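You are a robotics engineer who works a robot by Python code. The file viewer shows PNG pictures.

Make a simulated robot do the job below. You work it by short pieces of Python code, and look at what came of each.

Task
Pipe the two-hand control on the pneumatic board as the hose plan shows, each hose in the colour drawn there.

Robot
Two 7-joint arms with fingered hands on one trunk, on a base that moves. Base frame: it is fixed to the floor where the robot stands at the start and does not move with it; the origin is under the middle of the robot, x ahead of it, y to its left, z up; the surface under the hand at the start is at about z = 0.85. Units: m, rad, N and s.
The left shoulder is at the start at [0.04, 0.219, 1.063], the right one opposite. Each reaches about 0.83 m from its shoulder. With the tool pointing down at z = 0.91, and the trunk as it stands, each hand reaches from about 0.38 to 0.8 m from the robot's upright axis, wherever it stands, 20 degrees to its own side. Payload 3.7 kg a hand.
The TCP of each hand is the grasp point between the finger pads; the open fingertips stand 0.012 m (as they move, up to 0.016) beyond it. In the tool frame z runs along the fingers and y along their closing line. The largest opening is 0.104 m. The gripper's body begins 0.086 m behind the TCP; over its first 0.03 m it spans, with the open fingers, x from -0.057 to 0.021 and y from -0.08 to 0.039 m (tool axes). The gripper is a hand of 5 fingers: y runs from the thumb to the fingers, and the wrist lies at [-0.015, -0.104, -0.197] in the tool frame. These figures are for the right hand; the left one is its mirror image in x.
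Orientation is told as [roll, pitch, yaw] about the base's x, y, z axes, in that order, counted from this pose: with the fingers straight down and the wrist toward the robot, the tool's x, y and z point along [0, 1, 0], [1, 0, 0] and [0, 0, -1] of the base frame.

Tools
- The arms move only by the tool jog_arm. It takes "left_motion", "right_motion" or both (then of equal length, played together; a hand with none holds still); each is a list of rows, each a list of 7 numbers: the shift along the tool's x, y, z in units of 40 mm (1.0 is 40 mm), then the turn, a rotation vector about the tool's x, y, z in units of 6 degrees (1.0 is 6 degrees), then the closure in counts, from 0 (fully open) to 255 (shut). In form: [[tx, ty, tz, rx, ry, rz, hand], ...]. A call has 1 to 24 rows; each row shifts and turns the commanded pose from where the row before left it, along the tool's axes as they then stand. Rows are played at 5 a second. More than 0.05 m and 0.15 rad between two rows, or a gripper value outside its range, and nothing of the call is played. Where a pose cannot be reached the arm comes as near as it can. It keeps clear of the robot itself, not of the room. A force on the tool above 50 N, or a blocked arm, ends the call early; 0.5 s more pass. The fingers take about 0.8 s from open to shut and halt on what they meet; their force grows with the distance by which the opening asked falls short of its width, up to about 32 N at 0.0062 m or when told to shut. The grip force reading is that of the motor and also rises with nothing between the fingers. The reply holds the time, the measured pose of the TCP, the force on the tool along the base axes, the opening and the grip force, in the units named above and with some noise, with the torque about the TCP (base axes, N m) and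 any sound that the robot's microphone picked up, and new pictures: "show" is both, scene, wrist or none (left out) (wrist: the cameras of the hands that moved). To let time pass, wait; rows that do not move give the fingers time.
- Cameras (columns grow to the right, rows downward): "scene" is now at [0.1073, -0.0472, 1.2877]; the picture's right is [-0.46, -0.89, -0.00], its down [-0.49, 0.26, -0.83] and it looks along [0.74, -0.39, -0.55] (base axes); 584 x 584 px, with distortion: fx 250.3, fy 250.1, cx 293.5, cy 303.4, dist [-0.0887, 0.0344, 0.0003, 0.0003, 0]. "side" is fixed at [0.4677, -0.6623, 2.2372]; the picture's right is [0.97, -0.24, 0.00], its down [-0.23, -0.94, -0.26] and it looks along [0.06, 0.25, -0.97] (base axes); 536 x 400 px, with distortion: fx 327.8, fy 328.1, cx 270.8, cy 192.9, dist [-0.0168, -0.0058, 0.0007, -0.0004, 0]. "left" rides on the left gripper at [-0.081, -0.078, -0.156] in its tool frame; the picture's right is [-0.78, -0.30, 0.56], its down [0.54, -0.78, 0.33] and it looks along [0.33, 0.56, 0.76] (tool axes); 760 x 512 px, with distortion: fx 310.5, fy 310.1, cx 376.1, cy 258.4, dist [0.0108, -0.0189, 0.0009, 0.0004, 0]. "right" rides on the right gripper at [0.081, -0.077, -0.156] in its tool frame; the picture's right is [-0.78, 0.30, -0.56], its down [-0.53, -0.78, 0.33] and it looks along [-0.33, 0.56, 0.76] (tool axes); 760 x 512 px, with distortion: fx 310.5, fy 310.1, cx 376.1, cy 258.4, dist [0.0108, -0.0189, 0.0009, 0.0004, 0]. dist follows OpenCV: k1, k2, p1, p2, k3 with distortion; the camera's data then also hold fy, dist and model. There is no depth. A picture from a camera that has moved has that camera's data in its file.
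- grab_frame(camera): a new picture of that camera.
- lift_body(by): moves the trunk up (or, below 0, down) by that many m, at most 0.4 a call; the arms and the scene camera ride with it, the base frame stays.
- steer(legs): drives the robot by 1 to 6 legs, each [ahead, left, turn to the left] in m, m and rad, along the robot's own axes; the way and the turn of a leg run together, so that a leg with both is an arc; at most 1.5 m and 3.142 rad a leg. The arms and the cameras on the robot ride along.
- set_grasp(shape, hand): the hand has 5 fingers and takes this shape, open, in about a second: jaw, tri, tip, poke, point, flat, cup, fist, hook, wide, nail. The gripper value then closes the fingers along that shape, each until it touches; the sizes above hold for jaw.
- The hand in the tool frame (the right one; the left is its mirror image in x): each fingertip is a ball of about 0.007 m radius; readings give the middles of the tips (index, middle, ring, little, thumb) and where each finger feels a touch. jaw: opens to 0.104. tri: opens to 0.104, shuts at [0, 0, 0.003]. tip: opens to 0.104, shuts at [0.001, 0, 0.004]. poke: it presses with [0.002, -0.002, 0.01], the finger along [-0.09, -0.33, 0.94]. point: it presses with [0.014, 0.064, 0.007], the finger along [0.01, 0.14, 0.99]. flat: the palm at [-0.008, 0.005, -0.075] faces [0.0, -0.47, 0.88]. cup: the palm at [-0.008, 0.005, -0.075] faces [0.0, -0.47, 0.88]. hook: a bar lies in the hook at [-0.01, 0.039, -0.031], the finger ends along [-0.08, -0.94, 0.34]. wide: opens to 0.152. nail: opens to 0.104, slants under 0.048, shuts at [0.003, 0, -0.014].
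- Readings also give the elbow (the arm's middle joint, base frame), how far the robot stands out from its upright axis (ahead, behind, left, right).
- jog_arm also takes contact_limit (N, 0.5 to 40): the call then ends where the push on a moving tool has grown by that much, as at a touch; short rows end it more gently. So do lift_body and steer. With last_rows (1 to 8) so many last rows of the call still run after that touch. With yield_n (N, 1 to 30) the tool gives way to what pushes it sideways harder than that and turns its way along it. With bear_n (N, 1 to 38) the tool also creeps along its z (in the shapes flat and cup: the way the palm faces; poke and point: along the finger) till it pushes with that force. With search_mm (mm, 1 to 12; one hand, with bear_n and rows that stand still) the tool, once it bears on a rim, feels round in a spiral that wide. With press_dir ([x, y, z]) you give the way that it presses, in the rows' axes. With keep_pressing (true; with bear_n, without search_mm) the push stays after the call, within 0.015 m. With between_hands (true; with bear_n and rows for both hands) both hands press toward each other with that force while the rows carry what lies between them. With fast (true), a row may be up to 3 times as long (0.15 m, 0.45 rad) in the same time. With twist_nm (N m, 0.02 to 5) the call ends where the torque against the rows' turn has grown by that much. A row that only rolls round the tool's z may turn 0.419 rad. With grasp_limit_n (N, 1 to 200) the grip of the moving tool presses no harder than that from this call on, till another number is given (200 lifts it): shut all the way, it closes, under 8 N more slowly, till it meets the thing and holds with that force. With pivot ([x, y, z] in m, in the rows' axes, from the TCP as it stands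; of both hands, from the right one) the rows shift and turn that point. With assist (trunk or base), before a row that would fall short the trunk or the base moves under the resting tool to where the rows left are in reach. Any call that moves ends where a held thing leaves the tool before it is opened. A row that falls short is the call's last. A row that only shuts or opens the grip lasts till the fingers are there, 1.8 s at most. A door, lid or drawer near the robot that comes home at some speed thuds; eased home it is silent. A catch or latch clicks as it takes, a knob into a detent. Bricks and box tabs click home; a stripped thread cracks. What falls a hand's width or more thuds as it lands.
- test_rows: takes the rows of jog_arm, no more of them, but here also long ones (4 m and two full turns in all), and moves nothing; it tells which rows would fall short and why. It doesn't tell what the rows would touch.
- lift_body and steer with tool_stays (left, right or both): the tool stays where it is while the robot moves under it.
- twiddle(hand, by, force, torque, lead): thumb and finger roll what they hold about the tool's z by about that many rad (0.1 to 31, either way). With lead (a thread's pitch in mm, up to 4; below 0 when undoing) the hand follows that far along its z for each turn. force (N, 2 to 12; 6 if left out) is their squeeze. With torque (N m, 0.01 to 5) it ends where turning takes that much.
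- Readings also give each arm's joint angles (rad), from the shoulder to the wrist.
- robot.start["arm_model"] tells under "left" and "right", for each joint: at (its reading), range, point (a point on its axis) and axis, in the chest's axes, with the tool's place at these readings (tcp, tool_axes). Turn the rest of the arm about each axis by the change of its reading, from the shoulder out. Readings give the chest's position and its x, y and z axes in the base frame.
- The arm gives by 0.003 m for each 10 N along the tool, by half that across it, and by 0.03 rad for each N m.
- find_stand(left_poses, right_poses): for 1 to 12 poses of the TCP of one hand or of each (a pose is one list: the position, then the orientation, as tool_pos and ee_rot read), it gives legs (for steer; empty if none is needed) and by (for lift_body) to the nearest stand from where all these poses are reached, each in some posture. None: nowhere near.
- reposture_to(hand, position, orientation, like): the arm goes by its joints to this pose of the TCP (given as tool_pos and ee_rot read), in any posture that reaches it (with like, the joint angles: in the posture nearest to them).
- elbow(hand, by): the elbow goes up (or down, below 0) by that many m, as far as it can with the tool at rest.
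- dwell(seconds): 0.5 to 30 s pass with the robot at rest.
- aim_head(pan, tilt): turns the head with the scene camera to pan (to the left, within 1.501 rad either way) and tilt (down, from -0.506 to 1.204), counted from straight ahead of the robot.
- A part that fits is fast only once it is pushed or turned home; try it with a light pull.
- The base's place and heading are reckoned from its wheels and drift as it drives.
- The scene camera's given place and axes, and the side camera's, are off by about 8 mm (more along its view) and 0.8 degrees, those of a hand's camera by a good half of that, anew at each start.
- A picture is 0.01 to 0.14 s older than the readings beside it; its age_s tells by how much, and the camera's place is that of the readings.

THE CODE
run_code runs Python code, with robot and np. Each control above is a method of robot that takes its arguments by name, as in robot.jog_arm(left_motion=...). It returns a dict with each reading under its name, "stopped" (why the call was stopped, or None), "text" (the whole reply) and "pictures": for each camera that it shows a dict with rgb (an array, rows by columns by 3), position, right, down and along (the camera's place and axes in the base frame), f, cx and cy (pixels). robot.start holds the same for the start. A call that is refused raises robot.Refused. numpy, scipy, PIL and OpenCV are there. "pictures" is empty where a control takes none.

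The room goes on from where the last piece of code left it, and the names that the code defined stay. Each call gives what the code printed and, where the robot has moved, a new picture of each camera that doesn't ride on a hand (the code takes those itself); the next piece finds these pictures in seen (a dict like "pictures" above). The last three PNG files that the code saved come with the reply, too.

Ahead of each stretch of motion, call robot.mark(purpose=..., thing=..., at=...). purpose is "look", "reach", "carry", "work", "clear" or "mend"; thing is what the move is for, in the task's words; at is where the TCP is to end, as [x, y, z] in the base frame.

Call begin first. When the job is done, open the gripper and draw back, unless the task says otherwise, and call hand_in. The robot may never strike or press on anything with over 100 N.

Request:
begin()

```text
The code runs in /workdir/runs/start0.
t: 0.0
left_tool_pos: [0.4255, -0.0308, 1.2649]
left_ee_rot: [-0.001, 0.003, 0.001]
left_contact_force: [0.0, 0.2, 0.9]
left_torque: [-0.01, 0.0, 0.02]
left_grip_width: 0.1036
left_gripper_force: 0.2
left_shape: jaw
left_fingertips: [[-0.0062, 0.0573, 0.003], [0.0113, 0.0586, 0.0047], [0.0283, 0.0592, -0.0004], [0.0428, 0.0569, -0.0195], [-0.0005, -0.0589, 0.0017]]
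left_joint angles: [2.328, 0.04, -1.199, 1.096, 1.499, -1.957, 1.065]
left_elbow: [0.2641, 0.215, 1.2867]
right_tool_pos: [0.3415, -0.3548, 1.3413]
right_ee_rot: [0.001, -0.001, 0.0]
right_contact_force: [0.1, -0.1, -0.5]
right_torque: [0.01, -0.01, -0.02]
right_grip_width: 0.1035
right_gripper_force: 0.0
right_shape: jaw
right_fingertips: [[0.006, 0.0581, 0.0032], [-0.0122, 0.0594, 0.0045], [-0.028, 0.0598, 0.0003], [-0.0432, 0.0571, -0.0202], [-0.0001, -0.0587, 0.0021]]
right_joint angles: [0.054, 2.484, 0.644, 1.134, -0.846, 1.721, -2.965]
right_elbow: [0.0434, -0.4011, 1.3214]
trunk travel left (down, up): [-0.3, 0.171]
robot x, y, heading: [0.0021, -0.0024, -0.002]
stands out: [0.501, 0.399, 0.287, 0.482]
chest position: [0.0, -0.0015, 1.0627]
chest axes: [[1.0, 0.0, -0.0005], [0.0, 1.0, 0.0016], [0.0005, -0.0016, 1.0]]
head pan, tilt: [-0.482, 0.583]
at 0 s; pictures: scene, side
```

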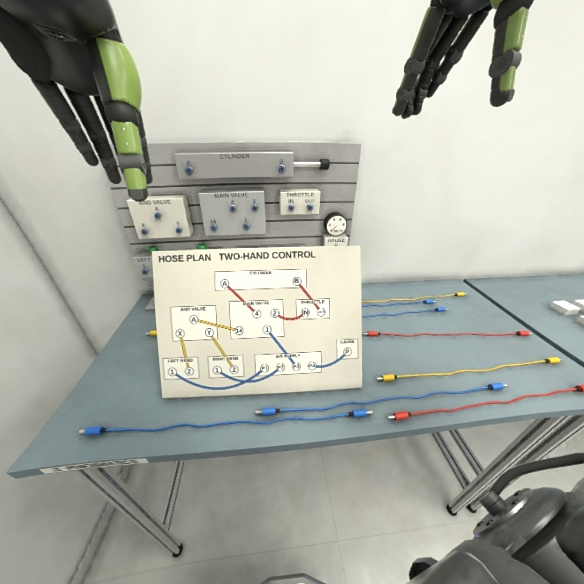

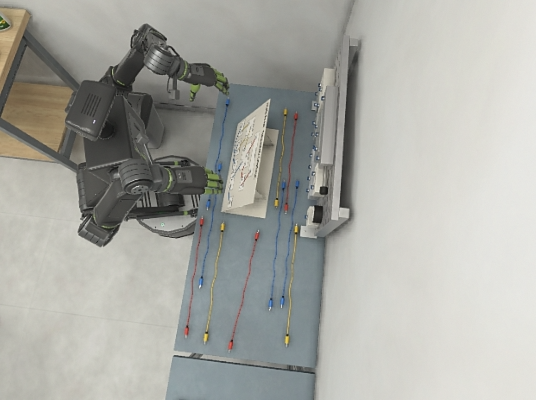

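```python
from PIL import Image
import cv2, os, json
print(os.getcwd(), os.listdir('.'))
print(robot.start.keys())
P=robot.start['pictures']
for k,v in P.items():
    print(k,{a:b for a,b in v.items() if a!='rgb'})
def save(img,name,box=None,s=3):
    im=Image.fromarray(img)
    if box: im=im.crop(box)
    im=im.resize((int(im.width*s),int(im.height*s)),Image.LANCZOS)
    im.save(name)
save(P['scene']['rgb'],'a.png',(140,235,380,410),5)
save(P['scene']['rgb'],'b.png',(110,130,380,300),5)
save(P['side']['rgb'],'c.png',(160,20,380,380),4)
print(json.dumps(robot.start['arm_model']))
```

```text
/workdir/runs/start0 ['now.json', '.link', '.new', '.mark', '.shown', 'printed.txt', 'pics']
dict_keys(['stopped', 'text', 't', 'left_tool_pos', 'left_ee_rot', 'left_contact_force', 'left_torque', 'left_grip_width', 'left_gripper_force', 'left_shape', 'left_fingertips', 'left_joint angles', 'left_elbow', 'right_tool_pos', 'right_ee_rot', 'right_contact_force', 'right_torque', 'right_grip_width', 'right_gripper_force', 'right_shape', 'right_fingertips', 'right_joint angles', 'right_elbow', 'trunk travel left (down, up)', 'robot x, y, heading', 'stands out', 'chest position', 'chest axes', 'head pan, tilt', 'pictures', 'arm_model'])
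scene {'position': array([ 0.1073, -0.0472,  1.2877]), 'right': array([-0.4626, -0.8866, -0.0012]), 'down': array([-0.4885,  0.256 , -0.8342]), 'along': array([ 0.7398, -0.3853, -0.5515]), 'f': 250.3, 'cx': 293.5, 'cy': 303.4, 'fy': 250.1, 'dist': array([-0.0887,  0.0344,  0.0003,  0.0003,  0.    ]), 'model': 'radial', 'age_s': 0.047}
right {'position': array([ 0.2625, -0.2736,  1.4972]), 'right': array([ 0.2976, -0.7764,  0.5556]), 'down': array([-0.7774, -0.5349, -0.331 ]), 'along': array([ 0.5542, -0.3335, -0.7627]), 'f': 310.5, 'cx': 376.1, 'cy': 258.4, 'fy': 310.1, 'dist': array([ 0.0108, -0.0189,  0.0009,  0.0004,  0.    ]), 'model': 'radial', 'age_s': 0.033}
left {'position': array([ 0.3485, -0.1132,  1.4215]), 'right': array([-0.2956, -0.7767, -0.5562]), 'down': array([-0.7786,  0.5332, -0.3308]), 'along': array([ 0.5535,  0.3353, -0.7624]), 'f': 310.5, 'cx': 376.1, 'cy': 258.4, 'fy': 310.1, 'dist': array([ 0.0108, -0.0189,  0.0009,  0.0004,  0.    ]), 'model': 'radial', 'age_s': 0.045}
side {'position': array([ 0.4677, -0.6623,  2.2372]), 'right': array([ 0.972 , -0.2351,  0.    ]), 'down': array([-0.2271, -0.9389, -0.2587]), 'along': array([ 0.0608,  0.2514, -0.966 ]), 'f': 327.8, 'cx': 270.8, 'cy': 192.9, 'fy': 328.1, 'dist': array([-0.0168, -0.0058,  0.0007, -0.0004,  0.    ]), 'model': 'radial', 'age_s': 0.065}
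{"left": {"at": [2.32844, 0.04084, -1.19922, 1.09659, 1.49854, -1.95564, 1.0643], "range": [[-1.15192, 2.96706], [-0.40143, 2.56563], [-2.56563, 2.56563], [0.03491, 2.51327], [-2.86234, 2.86234], [-2.00713, 2.00713], [-3.00197, 3.00197]], "point": [[0.0395, 0.1524, 0.0004], [0.0395, 0.2209, 0.0002], [0.1085, 0.2249, 0.0656], [0.2651, 0.2156, 0.224], [0.2926, 0.1491, 0.2872], [0.3192, -0.0119, 0.4013], [0.3523, -0.012, 0.3574]], "axis": [[0.0, -1.0, 0.0016], [-0.6876, 0.0012, 0.7261], [-0.7255, -0.042, -0.687], [0.6515, -0.3639, -0.6657], [-0.1338, 0.8086, -0.5729], [-0.6978, -0.4874, -0.5249], [-0.6019, 0.0019, 0.7985]], "slides": [false, false, false, false, false, false, false], "tcp": [0.4237, -0.0274, 0.2041], "tool_axes": [[-0.001, 1.0, -0.0031], [1.0, 0.001, 0.0001], [0.0002, -0.0031, -1.0]]}, "right": {"at": [0.05463, 2.48448, 0.6442, 1.13464, -0.84614, 1.72142, -2.96601], "range": [[-1.15192, 2.96706], [-0.40143, 2.56563], [-2.56563, 2.56563], [0.03491, 2.51327], [-2.86234, 2.86234], [-2.00713, 2.00713], [-3.00197, 3.00197]], "point": [[0.0395, -0.1489, 0.0009], [0.0395, -0.2174, 0.001], [0.0353, -0.2754, 0.0763], [0.0412, -0.4012, 0.2602], [0.0981, -0.4, 0.3372], [0.2349, -0.3653, 0.4778], [0.268, -0.3654, 0.4338]], "axis": [[0.0, -1.0, 0.0016], [-0.9985, -0.0001, -0.0552], [-0.0437, -0.6095, 0.7915], [-0.6266, 0.6338, 0.4535], [0.6868, 0.1741, 0.7057], [-0.1396, 0.9844, -0.107], [0.6022, -0.0014, -0.7984]], "slides": [false, false, false, false, false, false, false], "tcp": [0.3394, -0.3507, 0.2805], "tool_axes": [[-0.0001, 1.0, -0.0019], [1.0, 0.0001, 0.0004], [0.0004, -0.0019, -1.0]]}}
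at 0 s; pictures: a.png, b.png, c.png
```

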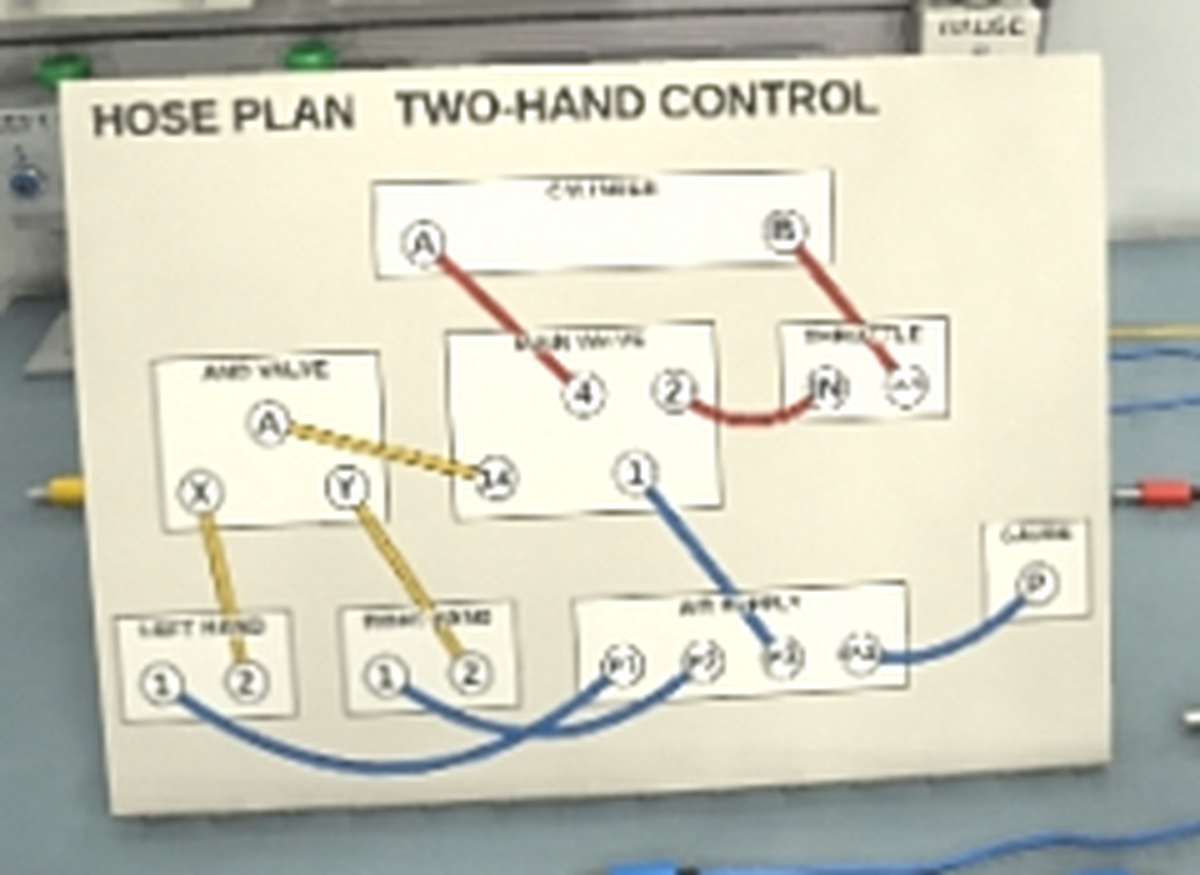

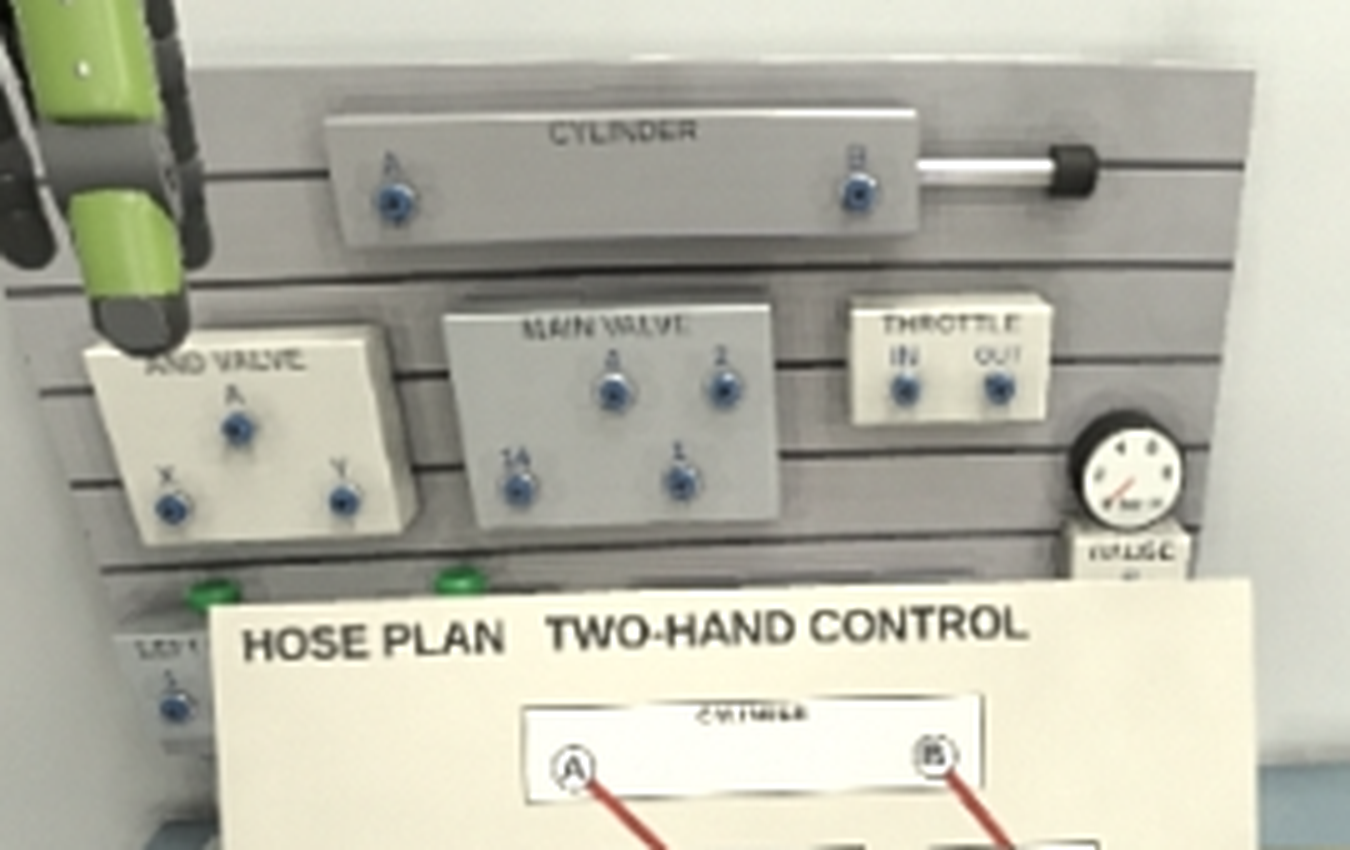

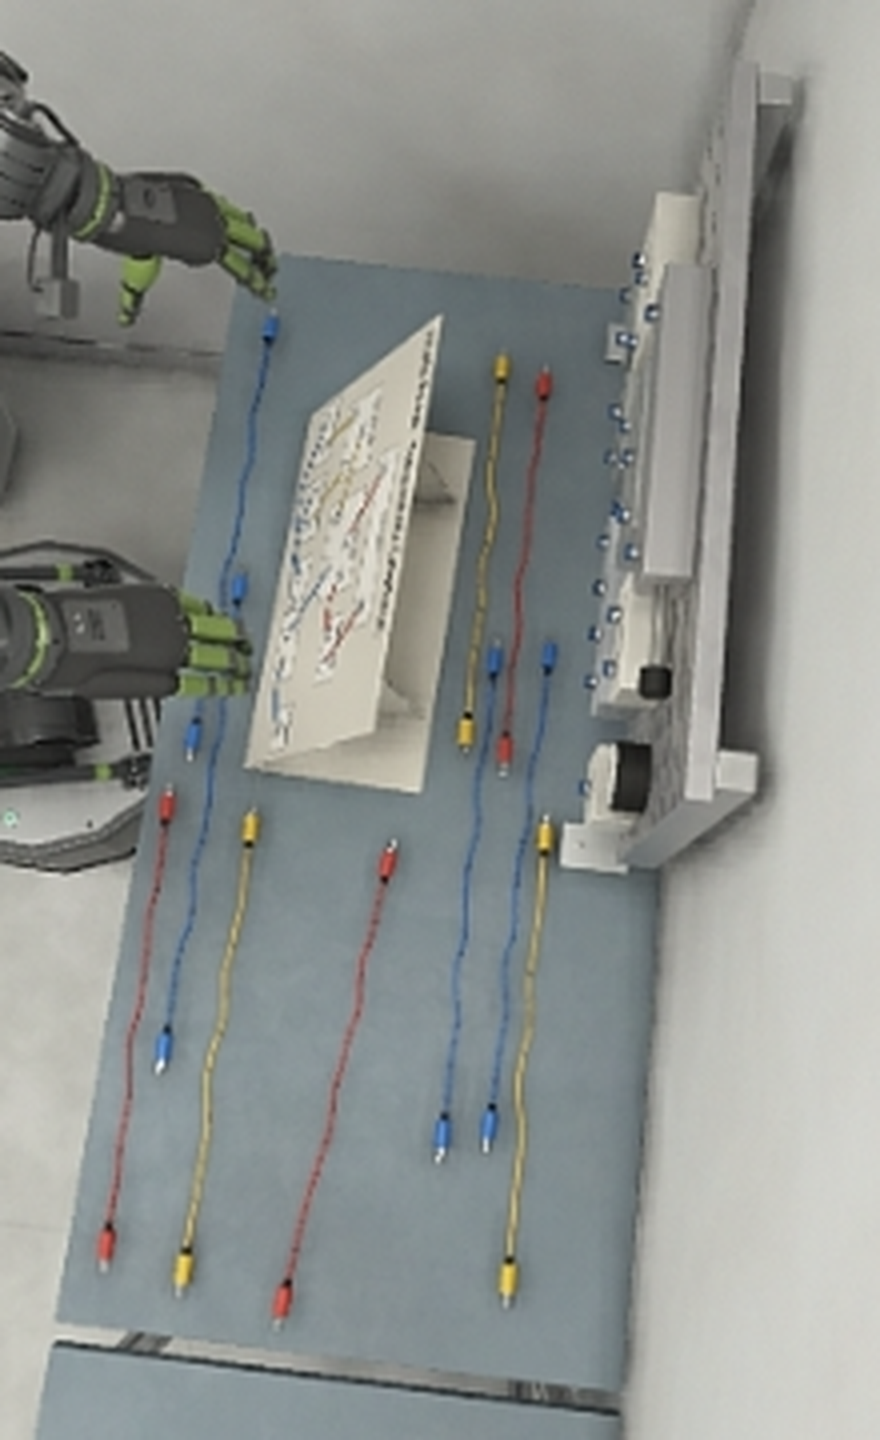

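```python
save(P['left']['rgb'],'a.png',None,2)
save(P['right']['rgb'],'b.png',None,2)
save(P['scene']['rgb'],'c.png',None,2.5)
print(os.listdir('pics'))
import time
print([x for x in dir(robot) if not x.startswith('_')])
```

```text
['001_scene.png', '000_scene.png', '000_left.json', '000_left.png', '000_scene.json', '001_side.png', '001_side.json', '000_right.png', '000_side.json', '001_scene.json', '000_right.json', '000_side.png']
['Refused', 'start']
at 0 s; pictures: a.png, b.png, c.png
```

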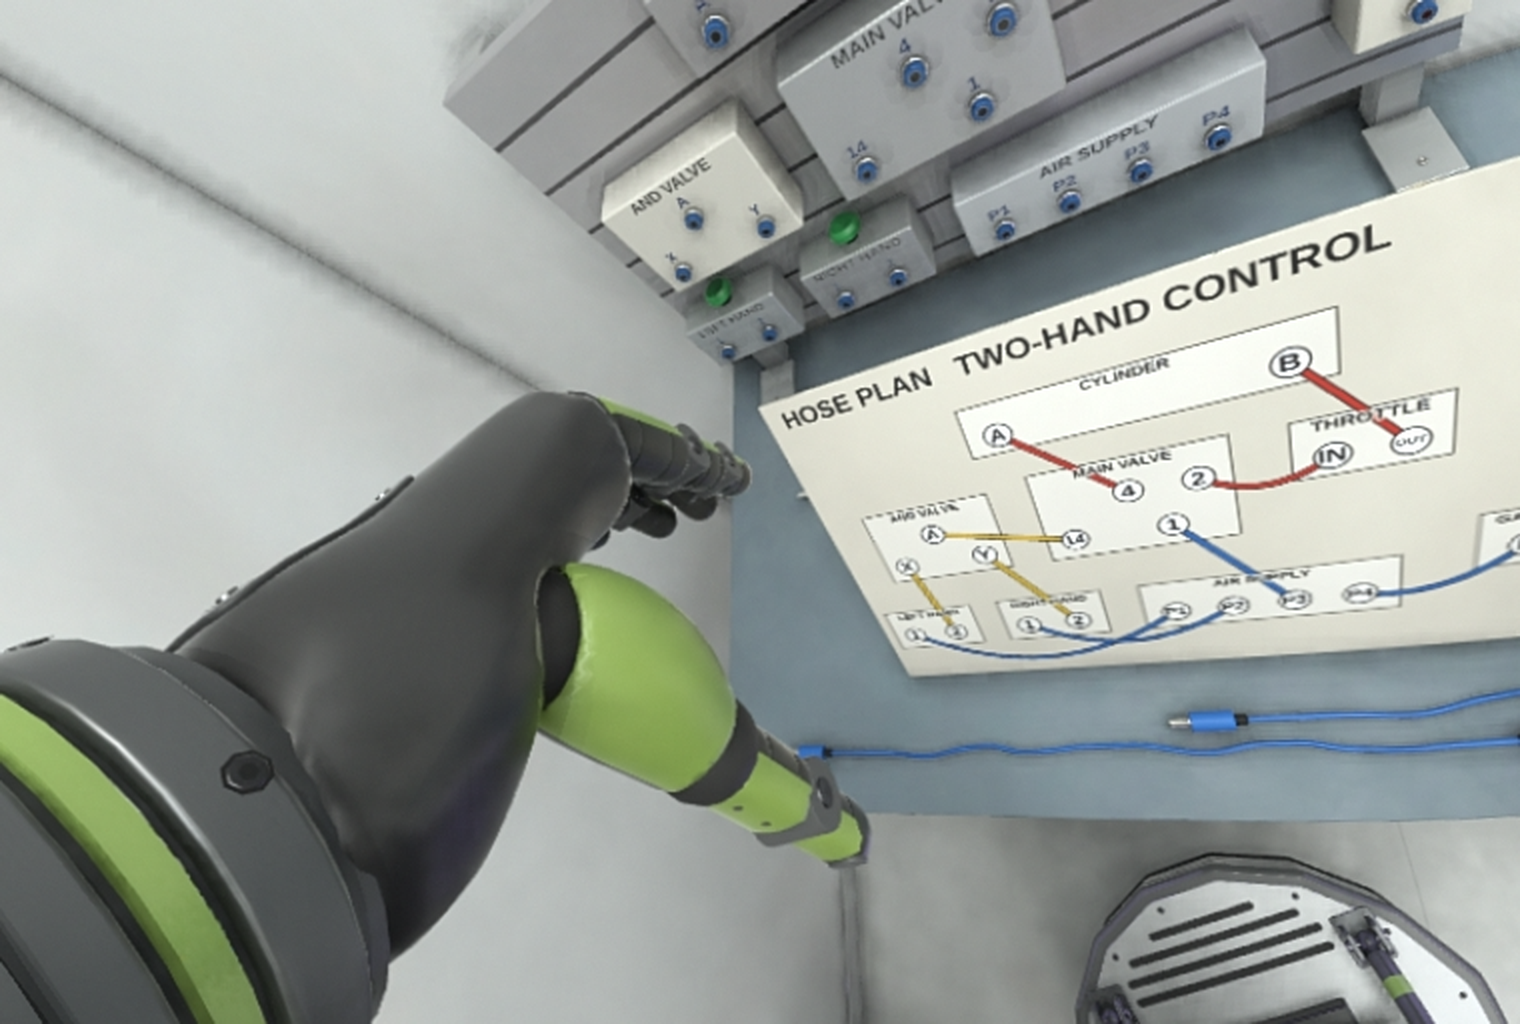

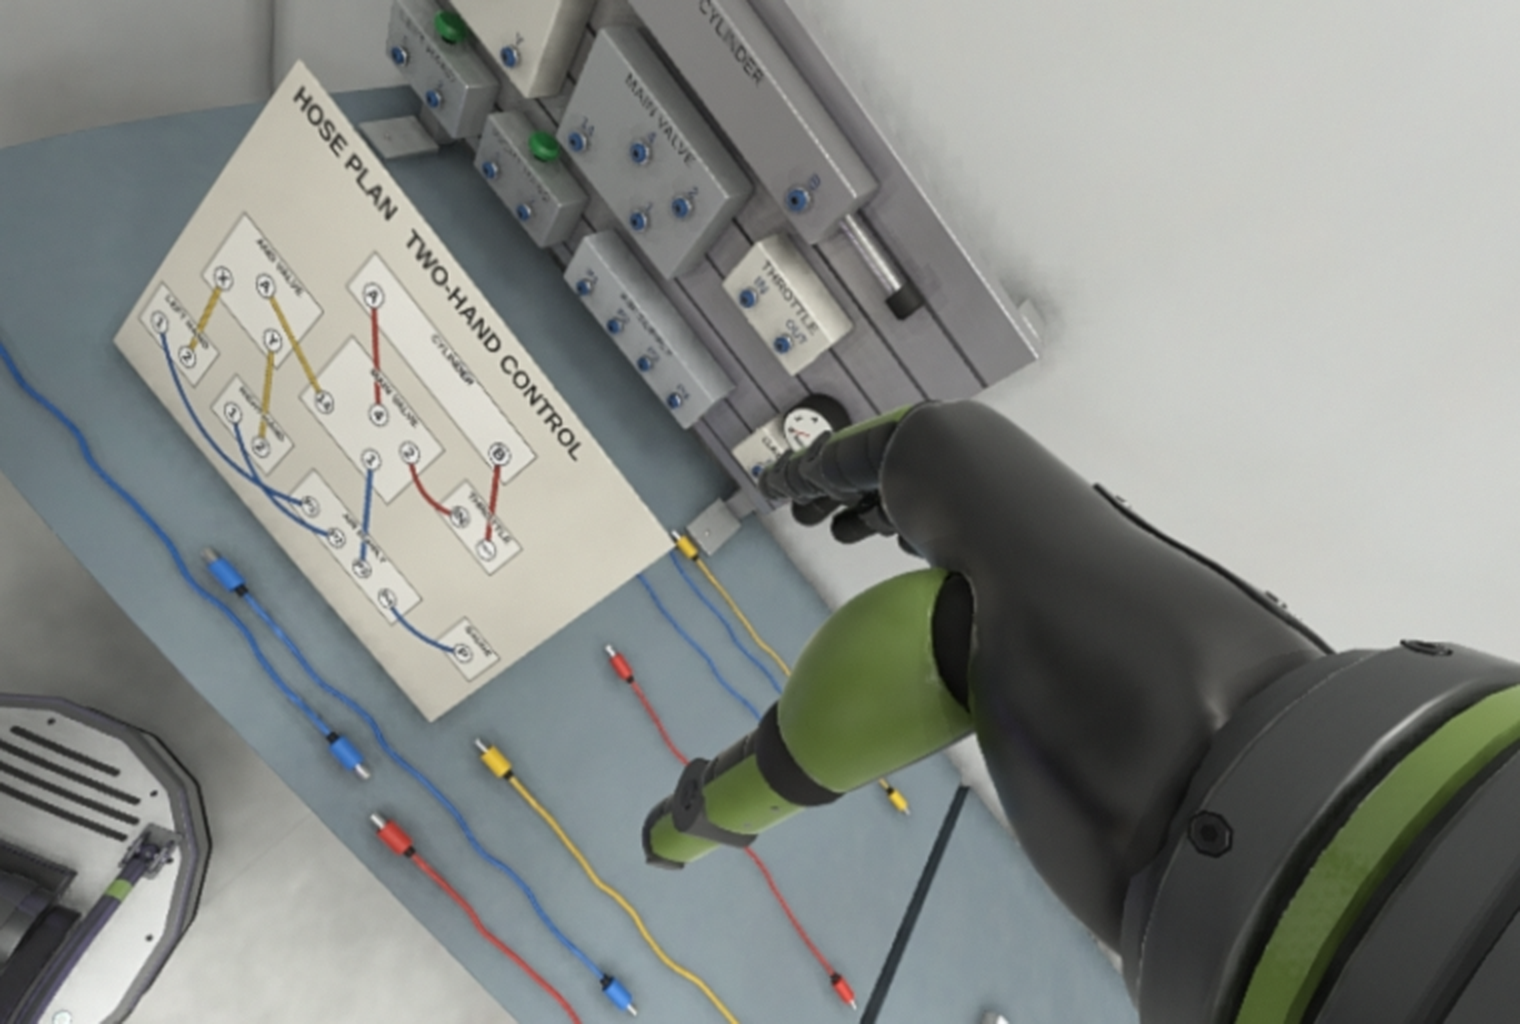

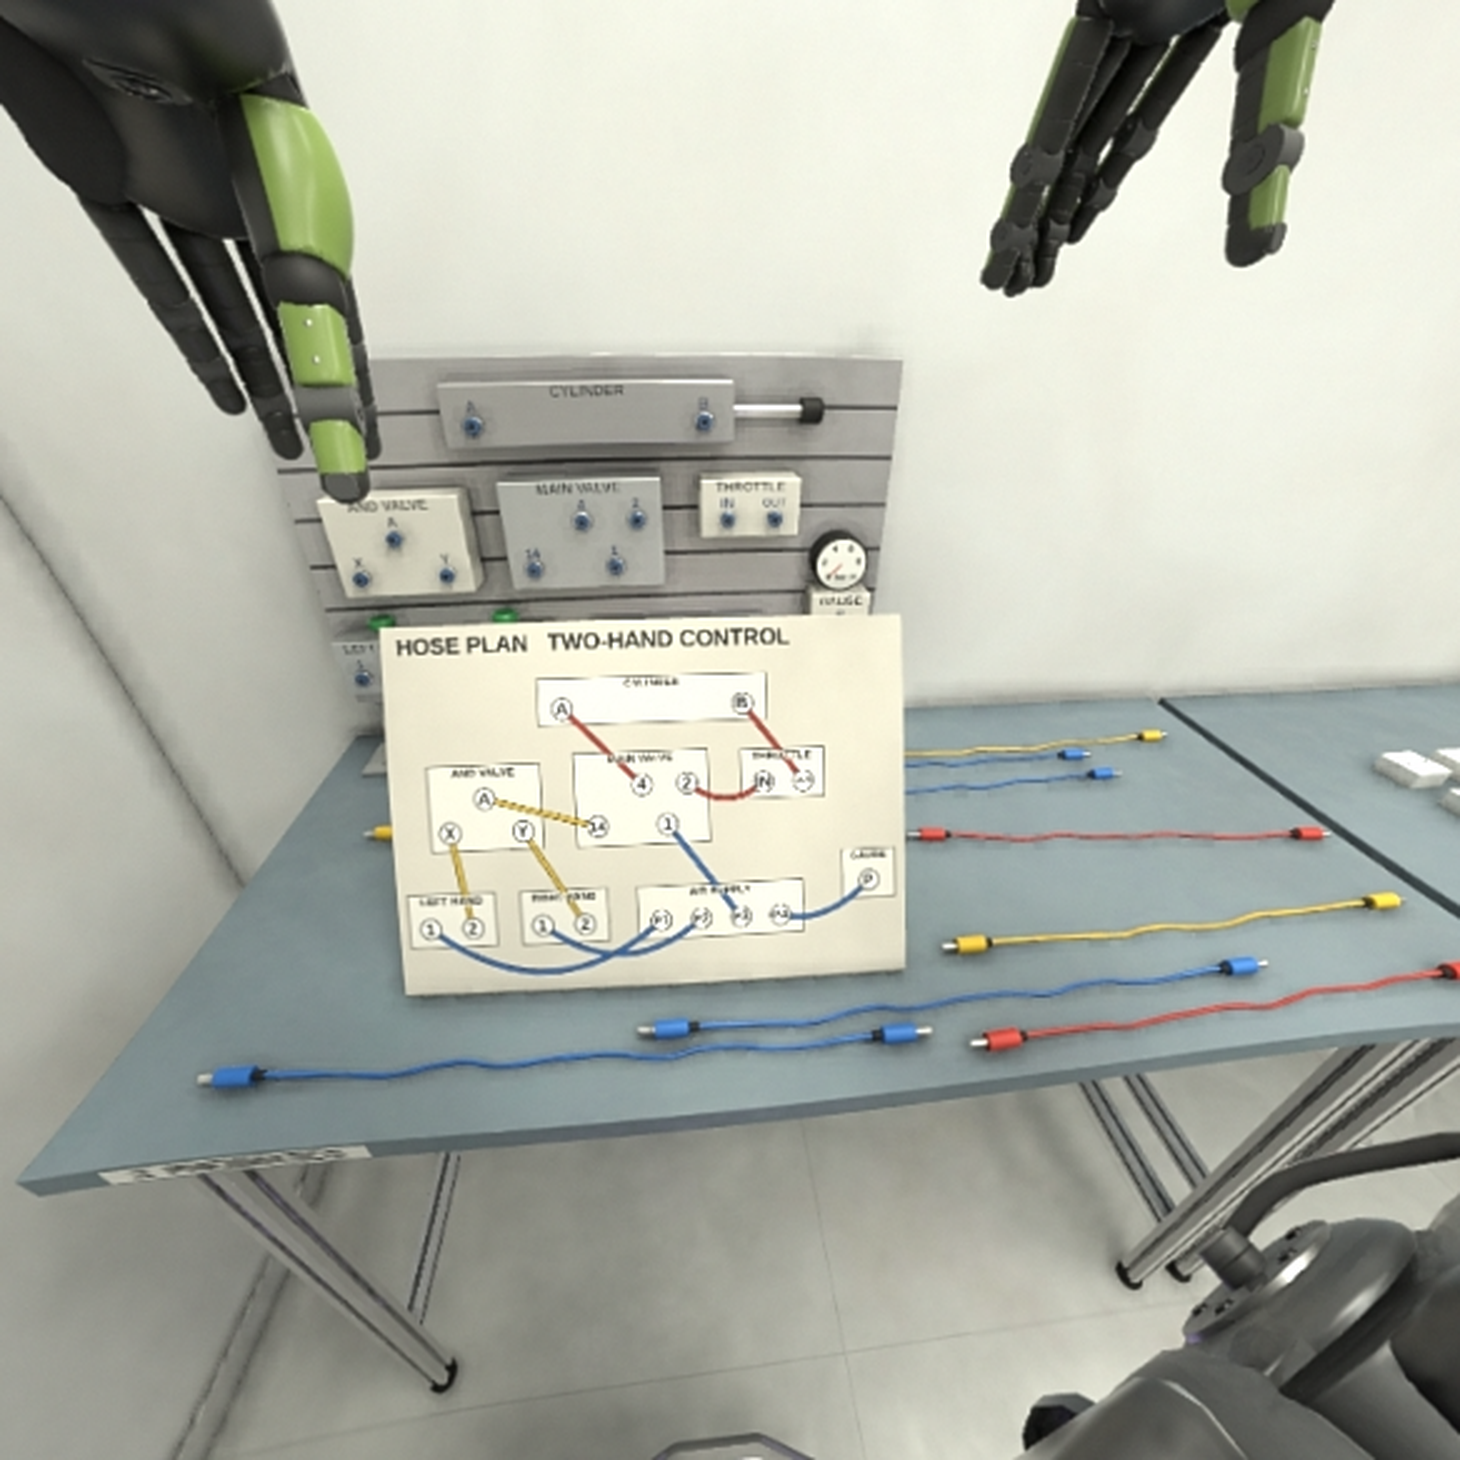

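```python
lib='''
import numpy as np, cv2, json, time
from PIL import Image, ImageDraw
from scipy.spatial.transform import Rotation as Rot
from scipy.optimize import least_squares
def save(img,name,box=None,s=3,grid=None):
    im=Image.fromarray(np.clip(img,0,255).astype(np.uint8))
    if box: im=im.crop(box)
    else: box=(0,0,im.width,im.height)
    im=im.resize((int(im.width*s),int(im.height*s)),Image.BICUBIC)
    if grid:
        d=ImageDraw.Draw(im)
        for x in range((box[0]//grid+1)*grid,box[2],grid):
            X=(x-box[0]+.5)*s; d.line([X,0,X,8],fill=(255,0,0)); d.text((X+2,8),str(x),fill=(255,0,0))
        for y in range((box[1]//grid+1)*grid,box[3],grid):
            Y=(y-box[1]+.5)*s; d.line([0,Y,8,Y],fill=(255,0,0)); d.text((10,Y-4),str(y),fill=(255,0,0))
    if name: im.save(name)
    return im
def Kof(c): return np.array([[c['f'],0,c['cx']],[0,c['fy'],c['cy']],[0,0,1.]])
def Rof(c):
    R=np.array([c['right'],c['down'],c['along']],float).T
    u,_,vt=np.linalg.svd(R); return u@vt
def proj(c,X):
    X=np.atleast_2d(np.array(X,float)); Y=(X-c['position'])@Rof(c)
    x=Y[:,0]/Y[:,2]; y=Y[:,1]/Y[:,2]; k1,k2,p1,p2,k3=c['dist']; r2=x*x+y*y
    g=1+k1*r2+k2*r2*r2+k3*r2**3
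    xd=x*g+2*p1*x*y+p2*(r2+2*x*x); yd=y*g+p1*(r2+2*y*y)+2*p2*x*y
    return np.c_[c['f']*xd+c['cx'],c['fy']*yd+c['cy']]
def ray(c,uv):
    p=cv2.undistortPointsIter(np.array(uv,float).reshape(-1,1,2),Kof(c),np.array(c['dist'],float),None,None,(3,100,1e-10)).reshape(-1,2)
    d=np.c_[p,np.ones(len(p))]@Rof(c).T
    d/=np.linalg.norm(d,axis=1)[:,None]
    return d[0] if np.ndim(uv)==1 else d
def onplane(c,uv,p0,n):
    d=ray(c,uv); t=((np.array(p0)-c['position'])@n)/(d@n)
    return c['position']+(d.T*t).T
def onz(c,uv,z): return onplane(c,uv,[0,0,z],np.array([0,0,1.]))
def tri(obs):
    A=np.zeros((3,3));b=np.zeros(3)
    for c,uv in obs:
        d=ray(c,uv);M=np.eye(3)-np.outer(d,d);A+=M;b+=M@c['position']
    return np.linalg.solve(A,b)
'''
open('lib.py','w').write(lib)
exec(lib)
def grab(cam,n=1):
    ims=[];ps=[]
    for i in range(n):
        r=robot.grab_frame(camera=cam)
        c=r['pictures'][cam]; ims.append(c['rgb'].astype(float)); ps.append(c)
    c=dict(c); c['rgb']=np.mean(ims,0)
    for k in ['position','right','down','along']: c[k]=np.mean([p[k] for p in ps],0)
    c['raw']=r
    return c
C0={k:grab(k,6) for k in ['scene','side','left','right']}
print(C0['left']['raw'].keys(), C0['left']['raw']['text'])
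save(C0['left']['rgb'],'a.png',(300,0,760,260),3,20)
save(C0['right']['rgb'],'b.png',(170,0,480,290),4,20)
save(C0['side']['rgb'],'c.png',(280,30,370,250),7,10)
```

```text
dict_keys(['stopped', 'text', 'taken', 'pictures']) taken
at 0 s; pictures: a.png, b.png, c.png
```

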